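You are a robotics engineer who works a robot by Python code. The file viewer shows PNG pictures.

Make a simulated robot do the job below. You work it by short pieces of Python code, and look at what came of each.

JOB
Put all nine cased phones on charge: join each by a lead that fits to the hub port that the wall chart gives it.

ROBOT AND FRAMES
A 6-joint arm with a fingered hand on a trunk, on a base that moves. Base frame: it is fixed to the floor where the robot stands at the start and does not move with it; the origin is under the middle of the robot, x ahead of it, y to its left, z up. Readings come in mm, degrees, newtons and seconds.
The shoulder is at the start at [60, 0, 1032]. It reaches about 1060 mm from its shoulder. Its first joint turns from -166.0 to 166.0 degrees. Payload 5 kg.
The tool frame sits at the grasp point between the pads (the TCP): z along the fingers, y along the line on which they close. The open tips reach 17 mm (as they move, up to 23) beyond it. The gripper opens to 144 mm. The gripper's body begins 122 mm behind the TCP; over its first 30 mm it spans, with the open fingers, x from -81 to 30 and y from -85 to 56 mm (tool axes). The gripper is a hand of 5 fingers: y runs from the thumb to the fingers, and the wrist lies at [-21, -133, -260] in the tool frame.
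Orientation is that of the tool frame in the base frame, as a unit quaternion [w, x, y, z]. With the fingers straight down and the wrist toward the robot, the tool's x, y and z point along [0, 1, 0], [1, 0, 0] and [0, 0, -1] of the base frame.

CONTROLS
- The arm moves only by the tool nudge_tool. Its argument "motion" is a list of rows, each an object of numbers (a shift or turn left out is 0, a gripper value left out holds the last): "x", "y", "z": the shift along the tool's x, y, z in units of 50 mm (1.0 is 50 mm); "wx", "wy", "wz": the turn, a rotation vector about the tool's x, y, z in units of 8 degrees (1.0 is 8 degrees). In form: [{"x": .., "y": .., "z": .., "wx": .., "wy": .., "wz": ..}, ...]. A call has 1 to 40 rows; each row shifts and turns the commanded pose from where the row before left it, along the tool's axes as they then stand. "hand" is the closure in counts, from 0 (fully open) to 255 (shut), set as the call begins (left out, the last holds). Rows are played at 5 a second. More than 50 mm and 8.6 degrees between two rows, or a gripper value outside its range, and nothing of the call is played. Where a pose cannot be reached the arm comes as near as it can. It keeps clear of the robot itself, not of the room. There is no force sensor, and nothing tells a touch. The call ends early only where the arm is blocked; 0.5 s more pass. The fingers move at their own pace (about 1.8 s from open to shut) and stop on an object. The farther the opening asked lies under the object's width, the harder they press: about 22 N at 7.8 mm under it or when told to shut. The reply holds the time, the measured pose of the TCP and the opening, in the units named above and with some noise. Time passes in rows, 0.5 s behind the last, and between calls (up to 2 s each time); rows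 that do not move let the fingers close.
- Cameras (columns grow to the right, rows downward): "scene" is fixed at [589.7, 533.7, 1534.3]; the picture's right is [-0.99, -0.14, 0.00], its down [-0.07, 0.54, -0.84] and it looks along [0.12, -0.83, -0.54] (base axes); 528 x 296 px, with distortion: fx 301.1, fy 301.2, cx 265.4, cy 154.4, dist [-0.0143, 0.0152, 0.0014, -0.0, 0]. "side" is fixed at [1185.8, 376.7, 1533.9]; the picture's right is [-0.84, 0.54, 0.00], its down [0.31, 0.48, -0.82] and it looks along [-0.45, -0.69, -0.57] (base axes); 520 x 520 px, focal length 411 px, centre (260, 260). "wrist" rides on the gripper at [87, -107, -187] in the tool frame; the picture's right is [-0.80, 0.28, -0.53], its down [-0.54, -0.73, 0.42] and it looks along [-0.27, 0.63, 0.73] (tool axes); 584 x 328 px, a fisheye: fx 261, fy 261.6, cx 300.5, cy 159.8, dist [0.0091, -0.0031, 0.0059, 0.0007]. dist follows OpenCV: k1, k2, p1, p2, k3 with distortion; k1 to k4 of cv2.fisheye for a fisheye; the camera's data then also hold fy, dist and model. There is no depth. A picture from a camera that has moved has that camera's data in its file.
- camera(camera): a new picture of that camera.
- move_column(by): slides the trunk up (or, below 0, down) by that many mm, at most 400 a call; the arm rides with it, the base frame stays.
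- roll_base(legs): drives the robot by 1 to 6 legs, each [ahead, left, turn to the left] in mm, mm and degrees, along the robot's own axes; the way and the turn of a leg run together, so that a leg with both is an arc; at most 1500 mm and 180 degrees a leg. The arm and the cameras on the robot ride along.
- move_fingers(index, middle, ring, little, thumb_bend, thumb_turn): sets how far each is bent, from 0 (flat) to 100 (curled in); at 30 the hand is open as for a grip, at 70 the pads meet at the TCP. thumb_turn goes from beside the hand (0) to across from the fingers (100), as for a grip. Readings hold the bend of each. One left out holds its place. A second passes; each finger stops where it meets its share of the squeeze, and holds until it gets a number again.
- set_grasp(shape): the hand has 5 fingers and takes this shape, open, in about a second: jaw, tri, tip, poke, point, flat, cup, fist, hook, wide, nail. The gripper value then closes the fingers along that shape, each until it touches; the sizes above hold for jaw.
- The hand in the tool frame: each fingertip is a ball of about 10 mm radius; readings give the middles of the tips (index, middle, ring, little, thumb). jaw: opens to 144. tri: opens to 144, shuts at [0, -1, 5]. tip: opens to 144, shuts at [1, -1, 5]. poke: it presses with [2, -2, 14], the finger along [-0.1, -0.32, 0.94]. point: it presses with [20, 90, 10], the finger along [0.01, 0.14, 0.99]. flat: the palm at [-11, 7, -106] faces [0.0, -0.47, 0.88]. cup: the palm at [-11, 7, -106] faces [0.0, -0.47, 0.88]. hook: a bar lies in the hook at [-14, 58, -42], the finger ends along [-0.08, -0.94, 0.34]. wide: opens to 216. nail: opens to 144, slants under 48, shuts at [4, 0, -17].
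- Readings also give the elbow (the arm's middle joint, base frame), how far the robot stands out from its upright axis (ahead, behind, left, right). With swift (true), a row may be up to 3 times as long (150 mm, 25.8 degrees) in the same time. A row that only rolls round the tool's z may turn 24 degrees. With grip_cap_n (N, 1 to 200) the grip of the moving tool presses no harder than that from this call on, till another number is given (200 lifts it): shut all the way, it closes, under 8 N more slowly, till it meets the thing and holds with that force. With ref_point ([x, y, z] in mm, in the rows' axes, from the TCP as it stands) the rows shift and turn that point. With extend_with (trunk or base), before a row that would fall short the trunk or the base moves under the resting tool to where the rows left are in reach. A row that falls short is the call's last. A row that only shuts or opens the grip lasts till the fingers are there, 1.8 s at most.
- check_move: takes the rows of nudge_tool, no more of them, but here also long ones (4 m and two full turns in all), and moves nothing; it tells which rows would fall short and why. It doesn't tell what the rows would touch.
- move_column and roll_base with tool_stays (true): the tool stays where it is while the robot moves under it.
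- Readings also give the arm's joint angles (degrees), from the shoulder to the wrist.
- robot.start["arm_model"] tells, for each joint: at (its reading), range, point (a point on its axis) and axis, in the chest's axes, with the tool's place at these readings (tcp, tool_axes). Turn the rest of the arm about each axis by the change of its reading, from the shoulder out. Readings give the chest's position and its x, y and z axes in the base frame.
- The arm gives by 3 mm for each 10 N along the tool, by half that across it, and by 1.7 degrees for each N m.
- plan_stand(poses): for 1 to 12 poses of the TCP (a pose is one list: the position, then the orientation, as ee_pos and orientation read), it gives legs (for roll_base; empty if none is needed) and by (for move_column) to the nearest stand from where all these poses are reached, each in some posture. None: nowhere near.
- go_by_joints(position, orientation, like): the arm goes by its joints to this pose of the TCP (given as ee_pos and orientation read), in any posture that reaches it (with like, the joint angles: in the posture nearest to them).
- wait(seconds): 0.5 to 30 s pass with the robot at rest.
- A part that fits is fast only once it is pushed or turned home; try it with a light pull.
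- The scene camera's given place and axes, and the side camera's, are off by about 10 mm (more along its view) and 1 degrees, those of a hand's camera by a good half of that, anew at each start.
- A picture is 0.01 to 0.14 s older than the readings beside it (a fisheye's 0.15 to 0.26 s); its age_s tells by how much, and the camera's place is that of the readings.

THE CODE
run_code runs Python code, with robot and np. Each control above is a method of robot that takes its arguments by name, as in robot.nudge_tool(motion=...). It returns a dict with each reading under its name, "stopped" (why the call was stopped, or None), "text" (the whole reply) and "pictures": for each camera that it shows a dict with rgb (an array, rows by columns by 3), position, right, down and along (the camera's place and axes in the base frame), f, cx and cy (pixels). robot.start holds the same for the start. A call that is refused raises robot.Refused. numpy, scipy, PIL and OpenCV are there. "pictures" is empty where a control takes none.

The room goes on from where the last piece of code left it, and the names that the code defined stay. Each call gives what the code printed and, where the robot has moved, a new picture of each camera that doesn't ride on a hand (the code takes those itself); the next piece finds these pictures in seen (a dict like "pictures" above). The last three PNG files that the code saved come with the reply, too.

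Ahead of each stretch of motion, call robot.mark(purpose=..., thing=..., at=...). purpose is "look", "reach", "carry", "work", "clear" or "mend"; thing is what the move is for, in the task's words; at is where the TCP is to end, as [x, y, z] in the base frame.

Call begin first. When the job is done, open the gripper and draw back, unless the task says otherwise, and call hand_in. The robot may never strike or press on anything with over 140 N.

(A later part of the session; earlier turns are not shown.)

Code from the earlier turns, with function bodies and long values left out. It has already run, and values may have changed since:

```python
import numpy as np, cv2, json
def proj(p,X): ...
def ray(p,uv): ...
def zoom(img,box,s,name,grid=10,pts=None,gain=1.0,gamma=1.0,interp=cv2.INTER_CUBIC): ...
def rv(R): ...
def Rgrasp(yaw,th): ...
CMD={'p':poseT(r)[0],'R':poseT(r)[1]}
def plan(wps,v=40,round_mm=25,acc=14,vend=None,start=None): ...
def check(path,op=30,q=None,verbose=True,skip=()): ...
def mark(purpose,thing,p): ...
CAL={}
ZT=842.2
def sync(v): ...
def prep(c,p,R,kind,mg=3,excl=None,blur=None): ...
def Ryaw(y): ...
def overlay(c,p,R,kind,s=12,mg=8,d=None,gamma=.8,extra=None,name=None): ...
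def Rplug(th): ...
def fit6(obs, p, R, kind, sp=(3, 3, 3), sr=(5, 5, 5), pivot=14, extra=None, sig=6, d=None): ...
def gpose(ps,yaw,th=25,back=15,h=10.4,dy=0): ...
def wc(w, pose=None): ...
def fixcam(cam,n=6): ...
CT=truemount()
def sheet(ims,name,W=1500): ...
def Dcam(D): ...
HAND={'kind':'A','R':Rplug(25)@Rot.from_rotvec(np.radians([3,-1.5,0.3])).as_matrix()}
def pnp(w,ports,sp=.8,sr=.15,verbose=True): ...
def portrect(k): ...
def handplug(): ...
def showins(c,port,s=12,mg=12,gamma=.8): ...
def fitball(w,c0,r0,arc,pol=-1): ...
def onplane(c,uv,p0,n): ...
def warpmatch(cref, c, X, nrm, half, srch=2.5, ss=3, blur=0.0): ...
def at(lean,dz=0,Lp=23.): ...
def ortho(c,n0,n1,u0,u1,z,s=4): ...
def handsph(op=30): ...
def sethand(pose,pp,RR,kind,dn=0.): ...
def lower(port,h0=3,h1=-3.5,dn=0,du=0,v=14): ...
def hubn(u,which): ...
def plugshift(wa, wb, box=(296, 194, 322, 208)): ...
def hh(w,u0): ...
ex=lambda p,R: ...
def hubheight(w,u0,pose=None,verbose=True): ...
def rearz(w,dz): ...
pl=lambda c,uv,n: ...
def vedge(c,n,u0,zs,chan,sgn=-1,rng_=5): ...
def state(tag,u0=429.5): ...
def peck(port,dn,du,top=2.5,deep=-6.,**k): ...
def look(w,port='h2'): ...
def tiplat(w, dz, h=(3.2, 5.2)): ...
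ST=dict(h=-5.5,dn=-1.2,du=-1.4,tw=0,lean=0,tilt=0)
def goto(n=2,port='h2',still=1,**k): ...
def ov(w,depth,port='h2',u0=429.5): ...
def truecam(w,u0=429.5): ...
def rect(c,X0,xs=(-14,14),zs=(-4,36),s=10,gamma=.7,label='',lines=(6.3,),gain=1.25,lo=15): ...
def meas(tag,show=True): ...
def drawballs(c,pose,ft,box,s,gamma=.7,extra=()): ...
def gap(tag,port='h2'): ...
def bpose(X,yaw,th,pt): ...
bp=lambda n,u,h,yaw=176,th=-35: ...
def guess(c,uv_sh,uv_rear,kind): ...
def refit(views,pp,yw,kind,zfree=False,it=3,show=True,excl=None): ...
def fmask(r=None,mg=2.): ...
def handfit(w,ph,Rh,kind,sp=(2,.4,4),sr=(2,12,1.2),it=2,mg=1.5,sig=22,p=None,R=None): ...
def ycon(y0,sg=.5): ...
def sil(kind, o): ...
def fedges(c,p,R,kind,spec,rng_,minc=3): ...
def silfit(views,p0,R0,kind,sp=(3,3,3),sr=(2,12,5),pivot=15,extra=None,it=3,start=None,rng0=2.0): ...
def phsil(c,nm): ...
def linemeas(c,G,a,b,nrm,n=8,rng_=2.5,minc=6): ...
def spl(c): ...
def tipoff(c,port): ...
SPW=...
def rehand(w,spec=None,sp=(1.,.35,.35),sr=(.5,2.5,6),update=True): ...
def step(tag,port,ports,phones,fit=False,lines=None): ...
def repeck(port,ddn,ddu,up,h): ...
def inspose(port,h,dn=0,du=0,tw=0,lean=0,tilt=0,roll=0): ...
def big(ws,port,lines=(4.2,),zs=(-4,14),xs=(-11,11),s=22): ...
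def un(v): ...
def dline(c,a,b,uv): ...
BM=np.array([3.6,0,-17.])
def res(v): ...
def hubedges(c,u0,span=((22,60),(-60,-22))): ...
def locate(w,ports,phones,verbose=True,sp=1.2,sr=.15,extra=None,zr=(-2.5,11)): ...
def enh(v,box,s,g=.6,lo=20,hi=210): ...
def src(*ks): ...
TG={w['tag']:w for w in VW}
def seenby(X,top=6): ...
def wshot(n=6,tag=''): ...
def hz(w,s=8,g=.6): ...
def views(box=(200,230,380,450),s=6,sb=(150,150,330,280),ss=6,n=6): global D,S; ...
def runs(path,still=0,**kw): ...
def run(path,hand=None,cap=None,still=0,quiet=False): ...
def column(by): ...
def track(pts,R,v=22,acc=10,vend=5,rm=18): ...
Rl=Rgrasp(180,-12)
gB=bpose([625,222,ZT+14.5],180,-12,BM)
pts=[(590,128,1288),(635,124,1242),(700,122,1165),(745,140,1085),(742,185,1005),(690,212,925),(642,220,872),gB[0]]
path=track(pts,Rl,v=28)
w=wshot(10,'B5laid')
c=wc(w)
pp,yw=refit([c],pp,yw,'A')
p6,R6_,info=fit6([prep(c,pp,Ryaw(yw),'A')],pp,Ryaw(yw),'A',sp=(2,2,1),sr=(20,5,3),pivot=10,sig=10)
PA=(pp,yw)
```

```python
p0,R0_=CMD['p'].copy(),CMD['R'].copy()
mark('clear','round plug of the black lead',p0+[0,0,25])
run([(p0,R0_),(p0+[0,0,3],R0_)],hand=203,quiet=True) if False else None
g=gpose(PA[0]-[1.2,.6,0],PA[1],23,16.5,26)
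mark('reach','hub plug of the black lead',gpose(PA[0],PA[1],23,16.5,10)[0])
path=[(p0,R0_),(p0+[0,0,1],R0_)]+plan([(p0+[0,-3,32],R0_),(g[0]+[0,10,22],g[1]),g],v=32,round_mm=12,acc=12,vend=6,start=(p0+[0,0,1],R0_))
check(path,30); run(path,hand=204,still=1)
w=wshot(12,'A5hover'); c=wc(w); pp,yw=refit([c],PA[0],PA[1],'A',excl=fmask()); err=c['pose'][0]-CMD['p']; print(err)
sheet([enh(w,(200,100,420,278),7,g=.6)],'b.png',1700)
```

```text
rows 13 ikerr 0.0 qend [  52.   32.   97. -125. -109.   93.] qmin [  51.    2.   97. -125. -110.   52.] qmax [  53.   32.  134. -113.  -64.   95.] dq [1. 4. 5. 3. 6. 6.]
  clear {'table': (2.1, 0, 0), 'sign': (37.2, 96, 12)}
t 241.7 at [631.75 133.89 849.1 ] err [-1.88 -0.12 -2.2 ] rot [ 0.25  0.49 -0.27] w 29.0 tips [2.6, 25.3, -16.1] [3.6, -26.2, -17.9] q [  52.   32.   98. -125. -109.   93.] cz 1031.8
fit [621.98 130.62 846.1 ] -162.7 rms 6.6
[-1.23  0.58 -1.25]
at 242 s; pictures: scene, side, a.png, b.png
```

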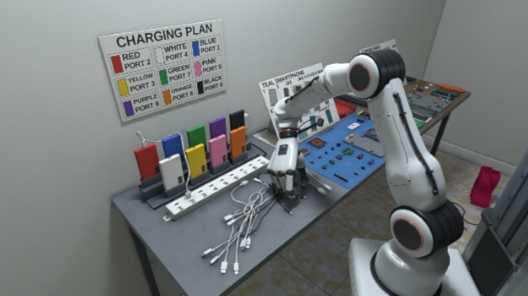

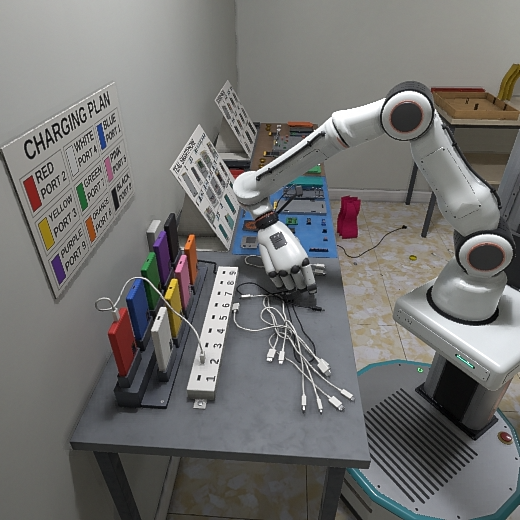

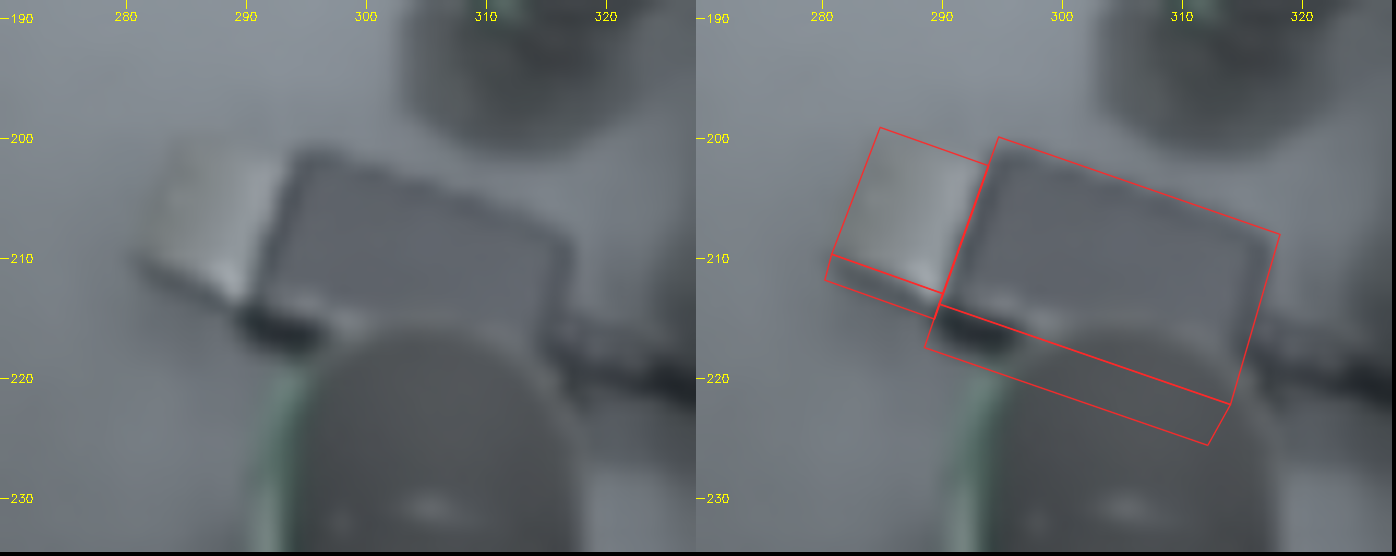

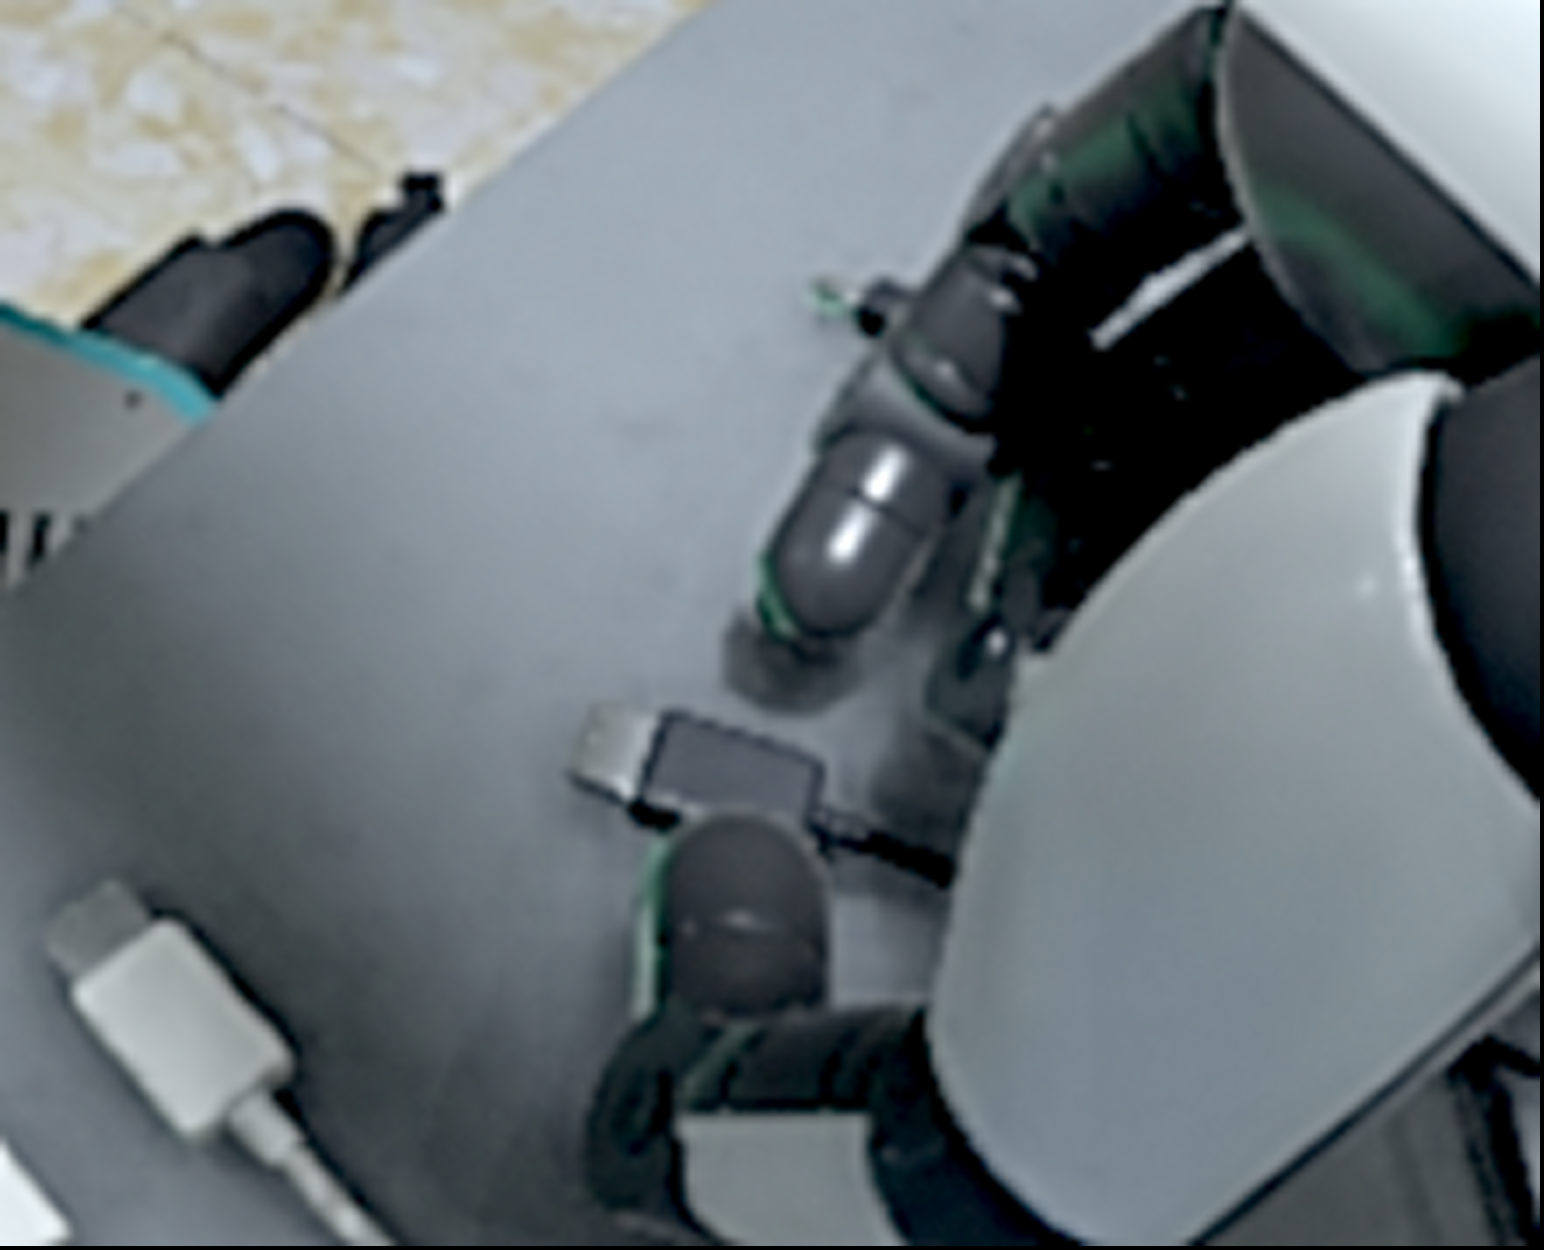

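```python
def pick(ps,yw,th,back,h=9.3,dy=0,tag='',op=None,lift=(5,12,20,28)):
    g=gpose(ps,yw,th,back,h,dy); path=plan([g],v=7,acc=7,vend=3); e,wst,_=check(path,28); 
    run(path,hand=op,still=1,quiet=True); w1=wshot(6,tag+'down')
    run([],hand=255,cap=5,still=4); w2=wshot(6,tag+'shut'); return w1,w2
w1,w2=pick(pp-err*[1,1,0],yw,25,15.5,9.8,tag='A5')
sheet([hz(w1),hz(w2)],'a.png',1700)
```

```text
rows 3 ikerr 0.0 qend [  52.   35.   96. -126. -108.   94.] qmin [  52.   33.   96. -126. -108.   93.] qmax [  52.   35.   97. -126. -108.   94.] dq [0. 1. 1. 0. 0. 0.]
  clear {'table': (-2.4, 0, 2), 'sign': (32.5, 96, 2)}
t 243.9 at [633.66 134.34 833.6 ] err [-0.25  0.96 -1.64] rot [ 0.38  0.32 -0.12] w 12.5 tips [3.8, 14.5, -16.6] [4.1, -20.2, -19.9] q [  52.   35.   96. -126. -108.   94.] cz 1031.8
at 244 s; pictures: scene, side, a.png
```

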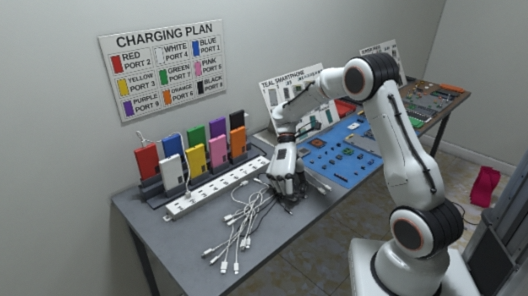

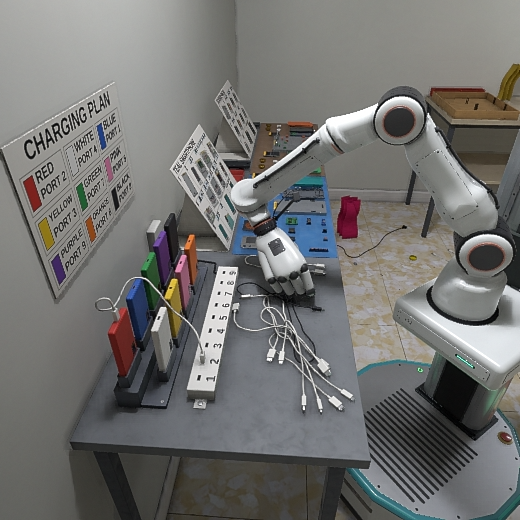

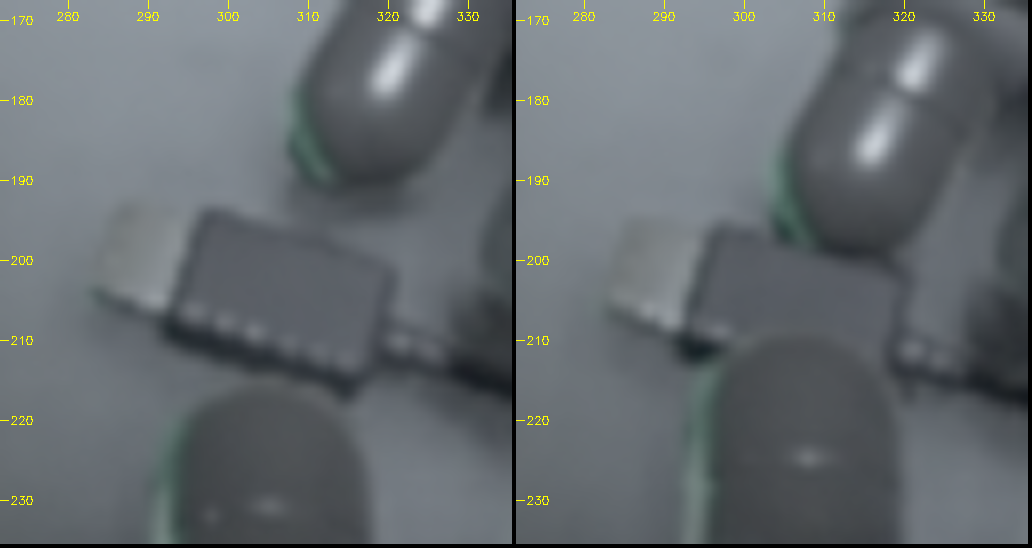

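```python
c=wc(w2); p_,y_=refit([c],pp,yw-2,'A',excl=fmask())
P_,R_=c['pose']; HAND.update(kind='A',R=R_.T@Ryaw(y_),tip=R_.T@(p_+Ryaw(y_)[:,0]*9-P_)); print(HAND['tip'],np.degrees(rv(Rplug(20).T@HAND['R'])))
ST.update(h=14,dn=0,du=0,tw=0,lean=0,tilt=0,roll=0); g=inspose('h3',**ST); print(g[0])
p0,R0_=CMD['p'].copy(),CMD['R'].copy()
lift=[(p0+[0,0,z],R0_) for z in (5,12,20)]
path=lift+plan([(p0+[5,15,95],Rgrasp(195,12)),(np.array([770,310,985.]),Rgrasp(186,-45)),(g[0]+[-12,-6,45],g[1]),g],v=36,acc=12,vend=5,start=lift[-1])
e,wst,qs=check(path,14)
cam=g[0]+g[1]@[92,-116,-191]; print('cam',cam)
```

```text
fit [624.07 127.74 846.1 ] -160.2 rms 6.0
[22.77 -4.27 -2.37] [0.63 5.16 2.65]
[877.31 388.   905.79]
rows 22 ikerr 0.0 qend [ 29.  19. 128. -31. -53. -34.] qmin [  29.   -4.   96. -126. -111.  -34.] qmax [ 53.  34. 131. -31. -45.  96.] dq [ 4.  6.  3. 17.  6. 17.]
  clear {'table': (2.6, 0, 0), 'hub': (19.7, 14, 21), 'front': (60.3, 0, 21), 'rack': (54.4, 0, 21), 'sign': (32.5, 96, 0), 'plate': (56.8, 11, 21)}
cam [665.58 271.74 898.26]
at 244 s; pictures: a.png
```

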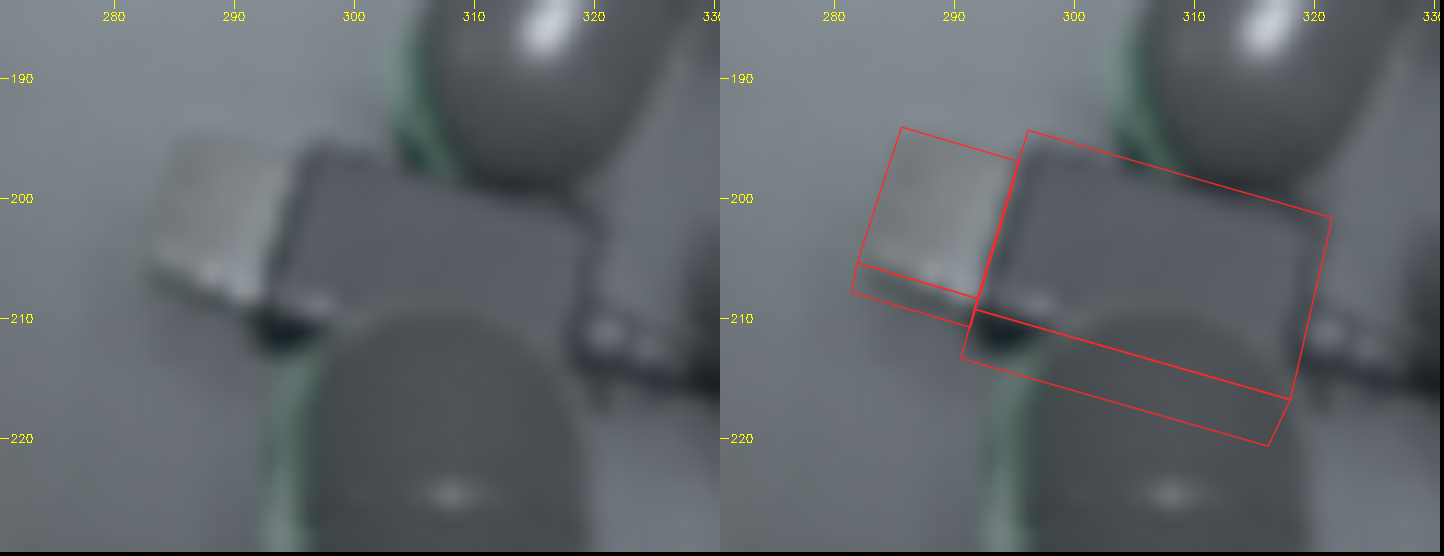

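```python
mark('carry','hub plug of the black lead, to hub port 3',inspose('h3',0)[0])
run(path[:3],quiet=True)
run(path[3:],cap=200,still=2)
w=wshot(14,'h3hover'); views(box=(170,250,380,420),s=6,n=3)
sheet([enh(w,(220,130,400,270),9,g=.7)],'b.png',1700)
```

```text
t 249.3 at [877.65 388.41 903.3 ] err [ 0.35  0.41 -2.49] rot [0.09 0.62 0.07] w 7.6 tips [4.4, 13.1, -14.7] [3.4, -17.7, -18.2] q [ 29.  20. 128. -31. -53. -34.] cz 1032.1
at 250 s; pictures: scene, side, a.png, b.png
```

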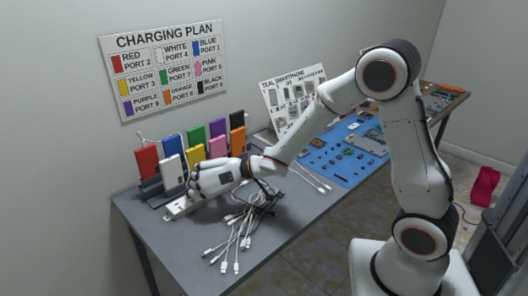

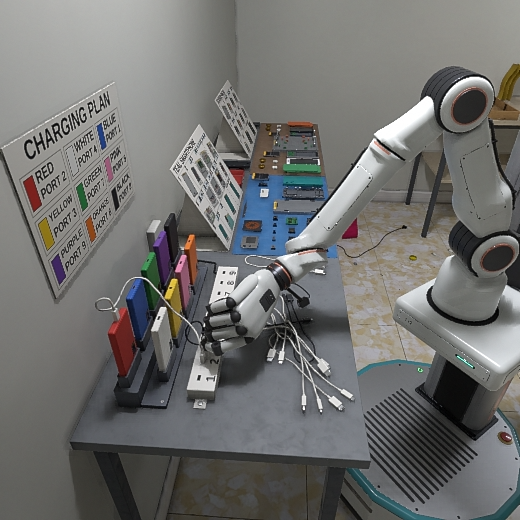

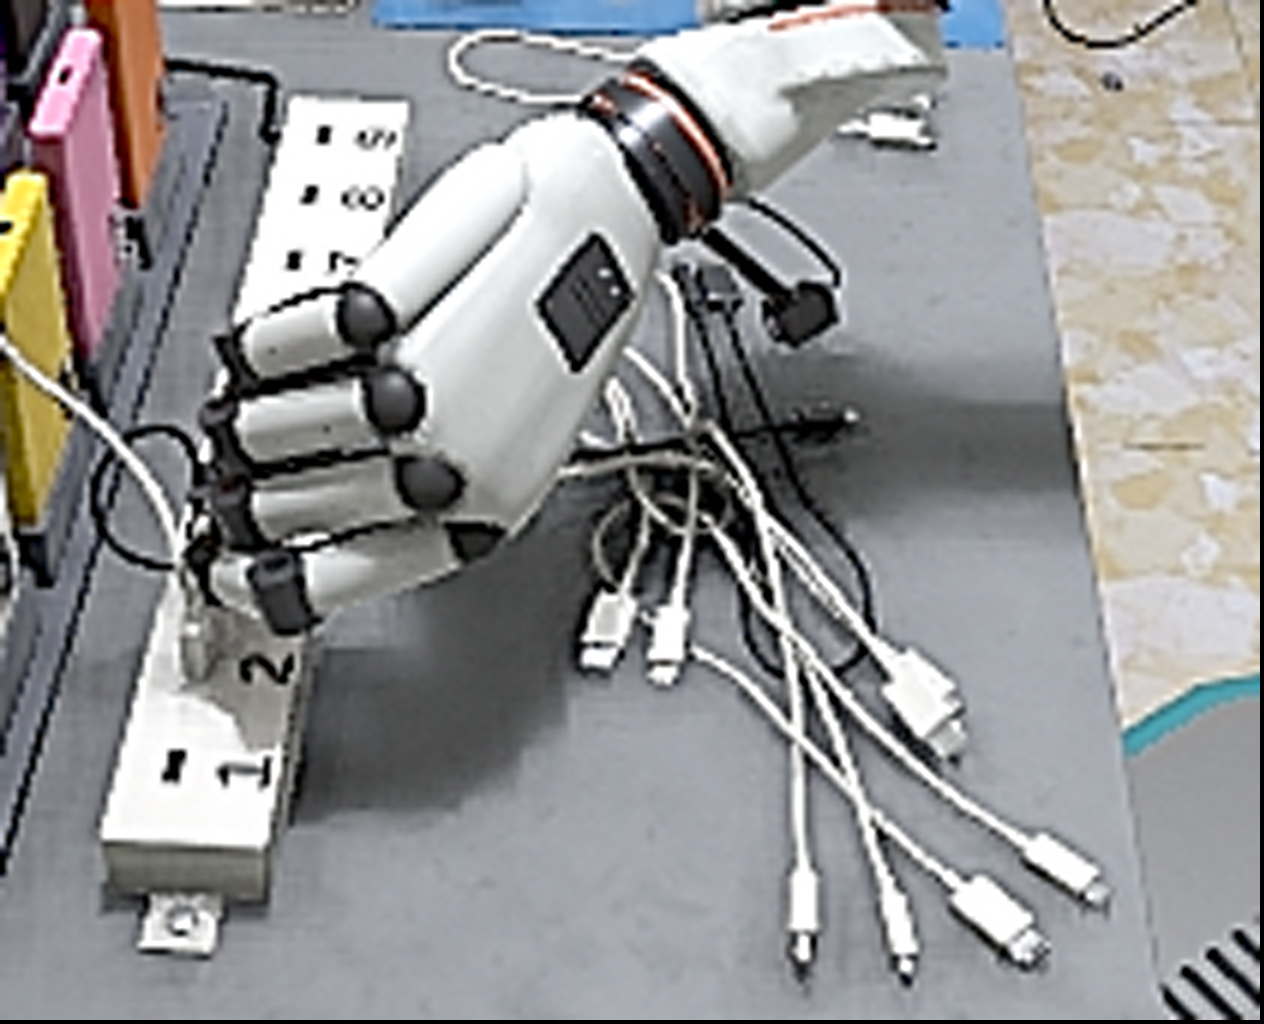

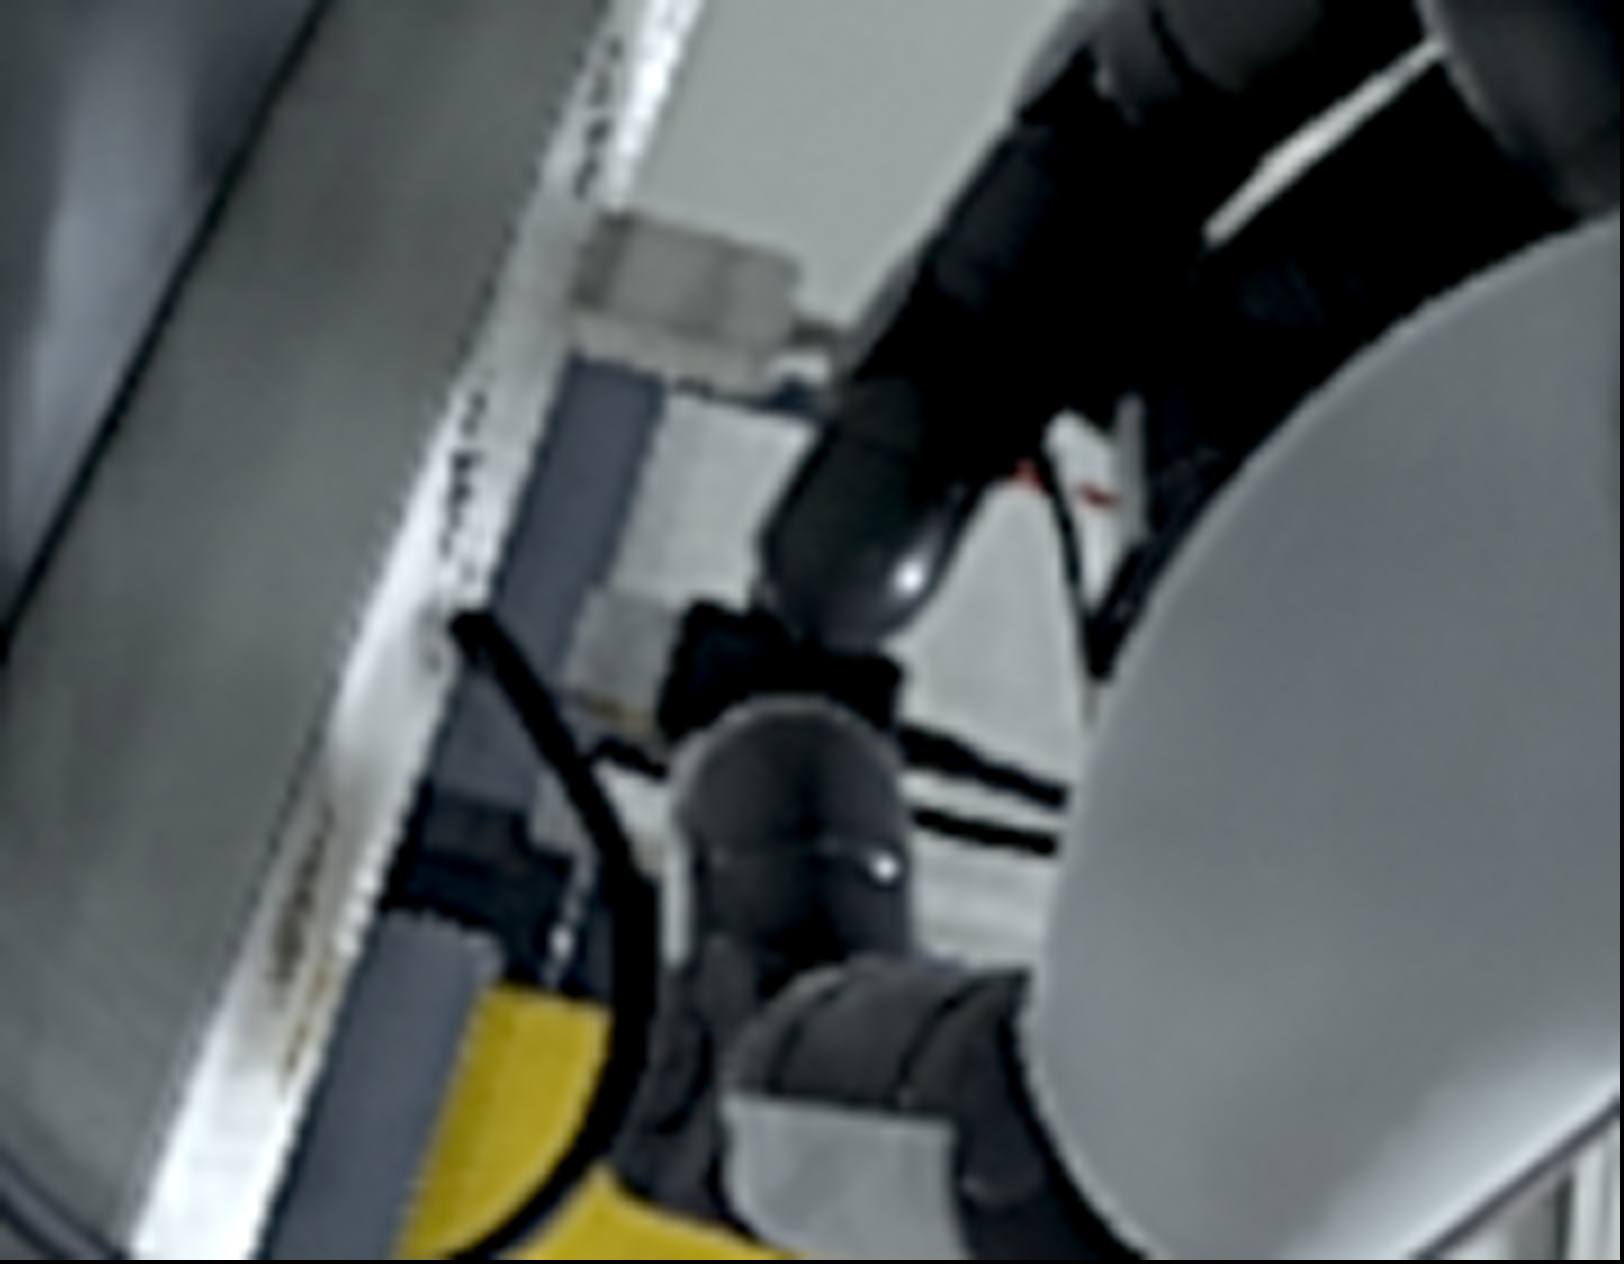

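```python
D=fixcam('side',10); S=fixcam('scene',10); c=wc(w)
print('port',proj(c,CAL['X']['h3']),proj(D,CAL['X']['h3']),proj(S,CAL['X']['h3']))
pts=[]; pS=[]
for uv in ([272,199],[283,214],[290,240],[281,260],[288,214.5],[330,222.5]):
    d=ray(c,uv)[0]; X=c['position']+np.outer(np.arange(100,300,10),d); pts.append(proj(D,X)); 
    print(uv,[(int(t),X[i].round(0).tolist(),pts[-1][i].round(1).tolist()) for i,t in enumerate(np.arange(100,300,10)) if t in(160,200,230,250,270)])
sheet([zoom(D['avg'],(178,310,228,365),20,None,gamma=.7,pts=np.vstack(pts[:1]+pts[4:5])),zoom(S['avg'],(175,165,225,215),14,None,gamma=.7)],'a.png',1800)
```

```text
port [[271.05 197.11]] [[206.3 344.5]] [[199.99 190.94]]
[272, 199] [(160, [804.0, 348.0, 881.0], [235.9, 331.2]), (200, [838.0, 368.0, 877.0], [219.5, 338.0]), (230, [864.0, 382.0, 873.0], [206.9, 343.3]), (250, [882.0, 392.0, 871.0], [198.3, 346.9]), (270, [899.0, 402.0, 869.0], [189.7, 350.5])]
[283, 214] [(160, [808.0, 343.0, 890.0], [234.4, 326.4]), (200, [843.0, 361.0, 888.0], [217.5, 332.0]), (230, [870.0, 374.0, 886.0], [204.6, 336.3]), (250, [888.0, 383.0, 885.0], [195.8, 339.2]), (270, [906.0, 392.0, 884.0], [187.0, 342.2])]
[290, 240] [(160, [814.0, 330.0, 898.0], [232.3, 319.6]), (200, [851.0, 345.0, 898.0], [215.0, 323.4]), (230, [879.0, 356.0, 898.0], [201.8, 326.3]), (250, [897.0, 363.0, 899.0], [192.8, 328.2]), (270, [916.0, 371.0, 899.0], [183.8, 330.2])]
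[281, 260] [(160, [818.0, 317.0, 896.0], [231.0, 316.4]), (200, [856.0, 329.0, 896.0], [213.7, 319.3]), (230, [885.0, 338.0, 896.0], [200.5, 321.5]), (250, [904.0, 344.0, 896.0], [191.6, 322.9]), (270, [923.0, 350.0, 896.0], [182.7, 324.4])]
[288, 214.5] [(160, [807.0, 343.0, 893.0], [234.4, 325.6]), (200, [843.0, 361.0, 892.0], [217.5, 331.0]), (230, [870.0, 375.0, 891.0], [204.5, 335.2]), (250, [888.0, 384.0, 890.0], [195.7, 338.0]), (270, [905.0, 393.0, 889.0], [186.7, 340.8])]
[330, 222.5] [(160, [805.0, 344.0, 919.0], [234.9, 317.5]), (200, [840.0, 363.0, 924.0], [217.7, 320.8]), (230, [867.0, 377.0, 928.0], [204.5, 323.4]), (250, [884.0, 386.0, 930.0], [195.4, 325.1]), (270, [902.0, 395.0, 933.0], [186.2, 326.9])]
at 250 s; pictures: a.png
```

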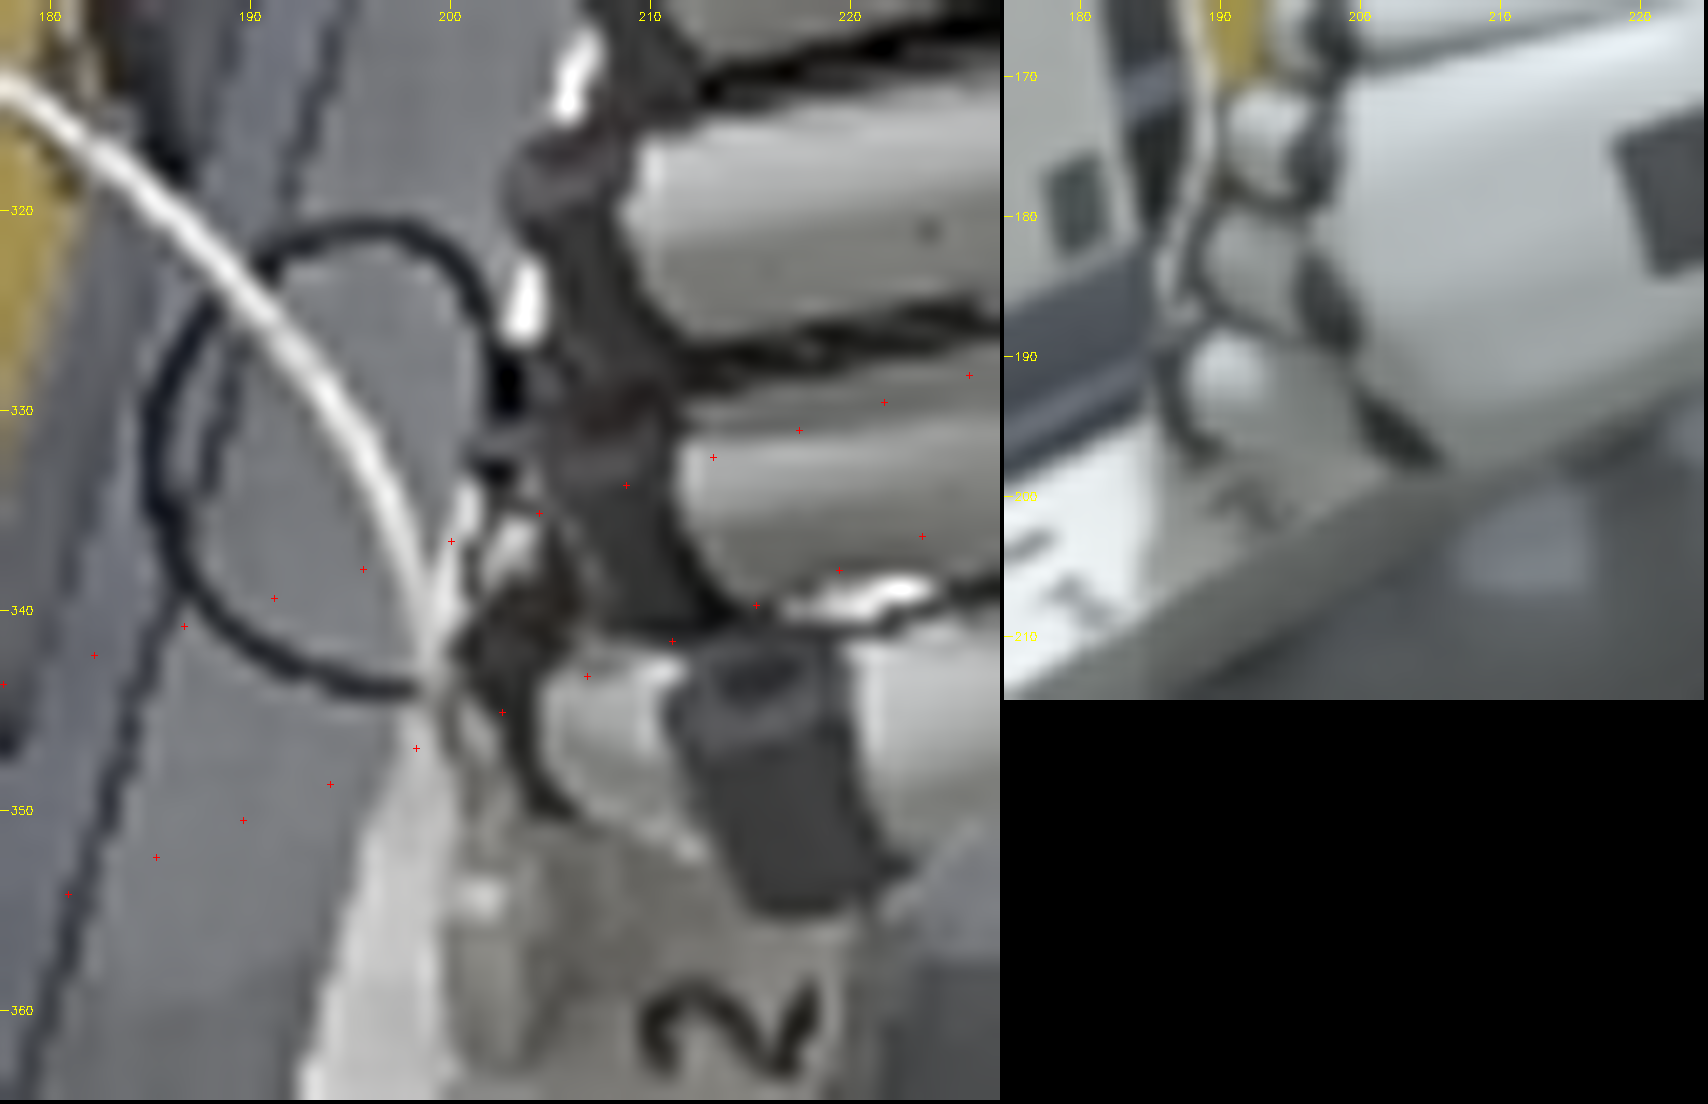

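```python
HAND['tip']=np.array([20.5,-2.5,2.5]); ph,Rh=handplug()
p_,R_,im=handfit(w,ph,Rh,'A',sp=(2,1,4),sr=(3,10,3),it=3); HAND['R']=R_; HAND['tip']=p_+R_[:,0]*9
SPW['A']=[('mF',.15,.85,0),('mN',.15,.85,0),('mE',.1,.9,0),('bF',.72,.92,0),('bN',.8,.92,0),('bR',.55,.95,0)]
im2=rehand(w,spec=[('mF',.15,.85,0),('mN',.15,.85,0),('mE',.1,.9,0),('bF',.72,.92,0),('bF',.06,.16,0),('bN',.82,.93,0)],sp=(1,.6,1),sr=(1,3,4))
sheet([im,im2],'a.png',1700)
c=locate(w,[],['white','yellow','pink'],extra=lambda c:hubedges(c,384.6)); tipoff(c,'h3')
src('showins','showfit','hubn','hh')
```

```text
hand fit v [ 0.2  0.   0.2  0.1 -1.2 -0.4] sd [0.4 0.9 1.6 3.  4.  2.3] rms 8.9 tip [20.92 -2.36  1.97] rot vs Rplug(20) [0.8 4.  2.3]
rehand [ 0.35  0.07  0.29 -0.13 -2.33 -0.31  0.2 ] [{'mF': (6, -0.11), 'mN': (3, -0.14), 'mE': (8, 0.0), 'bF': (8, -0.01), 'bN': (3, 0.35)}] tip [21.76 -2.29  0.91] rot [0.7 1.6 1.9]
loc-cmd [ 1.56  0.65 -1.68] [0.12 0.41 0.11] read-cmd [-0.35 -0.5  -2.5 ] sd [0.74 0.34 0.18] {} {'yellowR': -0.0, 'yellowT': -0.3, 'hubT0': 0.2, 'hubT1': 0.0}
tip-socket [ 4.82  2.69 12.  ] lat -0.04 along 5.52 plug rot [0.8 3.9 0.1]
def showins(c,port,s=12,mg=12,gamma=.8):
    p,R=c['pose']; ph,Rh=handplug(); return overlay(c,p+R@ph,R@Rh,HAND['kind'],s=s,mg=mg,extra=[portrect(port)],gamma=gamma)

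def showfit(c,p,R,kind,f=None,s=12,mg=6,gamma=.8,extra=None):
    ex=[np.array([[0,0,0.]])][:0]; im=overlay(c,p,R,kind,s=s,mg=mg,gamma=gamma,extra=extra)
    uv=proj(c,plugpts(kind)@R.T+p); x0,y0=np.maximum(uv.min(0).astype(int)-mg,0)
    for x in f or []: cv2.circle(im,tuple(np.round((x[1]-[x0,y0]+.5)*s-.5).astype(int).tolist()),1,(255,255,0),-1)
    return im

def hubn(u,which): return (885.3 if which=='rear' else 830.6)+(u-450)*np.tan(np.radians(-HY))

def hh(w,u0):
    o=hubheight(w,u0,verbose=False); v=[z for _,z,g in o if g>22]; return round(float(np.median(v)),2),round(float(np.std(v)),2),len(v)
at 250 s; pictures: a.png
```

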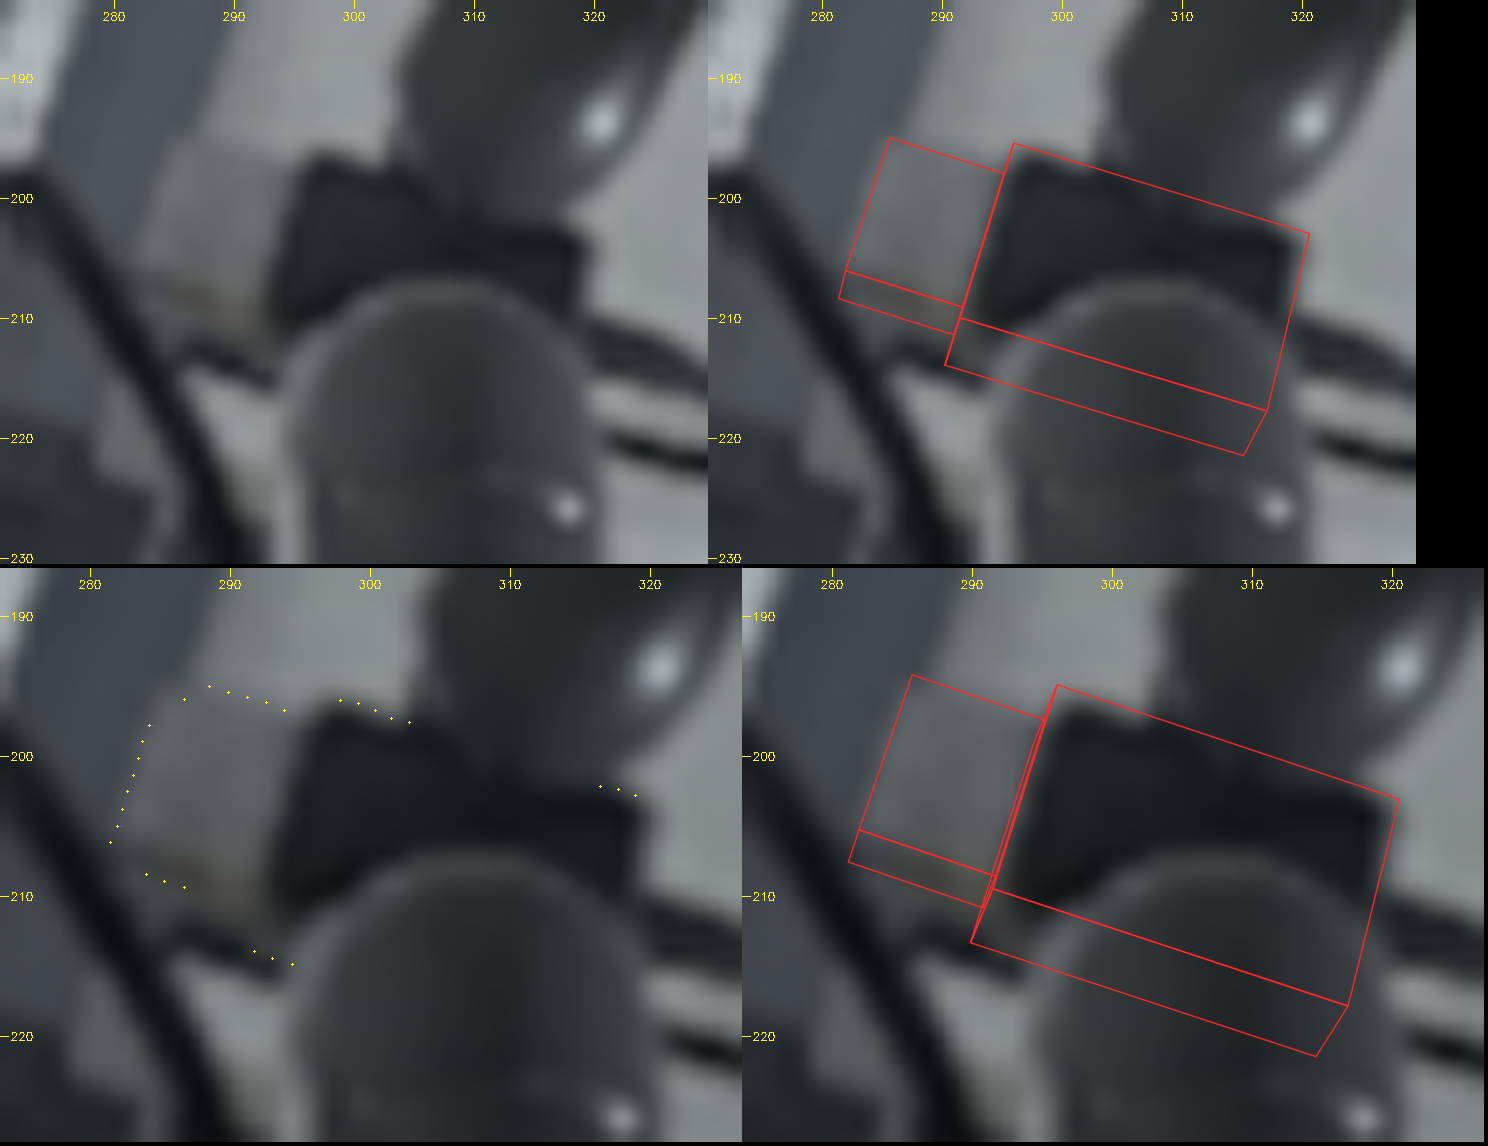

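```python
ims=[]
for t in ['h2hover','s0','s2','s4','s5','s6','s7']:
    v=TG[t]; cc=locate(v,[],['white','yellow'],extra=lambda c:hubedges(c,429.5),verbose=False); P_,R_=cc['pose']; r=v['r']
    print(t,'err',cc['err'].round(1),'port in tool',(R_.T@(CAL['X']['h2']-P_)).round(1),'down',(R_.T@[0,0,-1]).round(2),r['gripper_width'],r['fingertips'][0],r['fingertips'][4])
    ims.append(zoom(v['avg'],(272,185,328,225),7.5,None,gamma=.7,pts=proj(cc,CAL['X']['h2'])))
ims.append(zoom(w['avg'],(272,185,328,225),7.5,None,gamma=.7))
sheet(ims,'a.png',1750)
P_,R_=c['pose']; ph,Rh=handplug(); los=(HAND['tip']-CT['position']); los/=np.linalg.norm(los); print(los)
sheet([overlay(D,P_+R_@(ph+los*k),R_@Rh,'A',s=22,mg=5,gamma=.7) for k in (0,4.5)],'b.png',1800)
```

```text
h2hover err [-0.7 -0.4  0.2] port in tool [27.9 -1.6  7.4] down [ 0.92 -0.    0.4 ] 5.3 [4.2, 12.6, -15.5] [3.2, -17.5, -17.2]
s0 err [1.6 0.5 3.2] port in tool [18.9  0.5  4.2] down [0.91 0.07 0.41] 5.6 [4.5, 13.6, -15.2] [0.5, -16.2, -16.7]
s2 err [0.8 0.9 3.4] port in tool [17.6 -1.3  4.2] down [0.91 0.07 0.41] 5.8 [4.5, 13.6, -15.2] [2.2, -16.4, -16.7]
s4 err [0.6 0.  3.3] port in tool [17.6 -0.2  4.4] down [0.91 0.03 0.41] 5.8 [4.4, 12.8, -15.2] [3.9, -15.5, -17.8]
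s5 err [1.8 1.6 4.7] port in tool [16.1 -1.9  1.8] down [0.91 0.03 0.41] 5.8 [4.4, 12.8, -15.2] [2.8, -15.9, -17.5]
s6 err [0.9 0.9 2.6] port in tool [ 9.6 -0.7 -0.2] down [ 0.91 -0.    0.41] 5.8 [4.4, 12.8, -15.2] [3.7, -16.2, -17.9]
s7 err [ 0.8 -0.   0.8] port in tool [20.5  0.   5.5] down [0.91 0.07 0.41] 28.2 [2.7, 24.5, -16.2] [3.1, -24.7, -18.5]
[-0.3   0.49  0.82]
at 250 s; pictures: a.png, b.png
```

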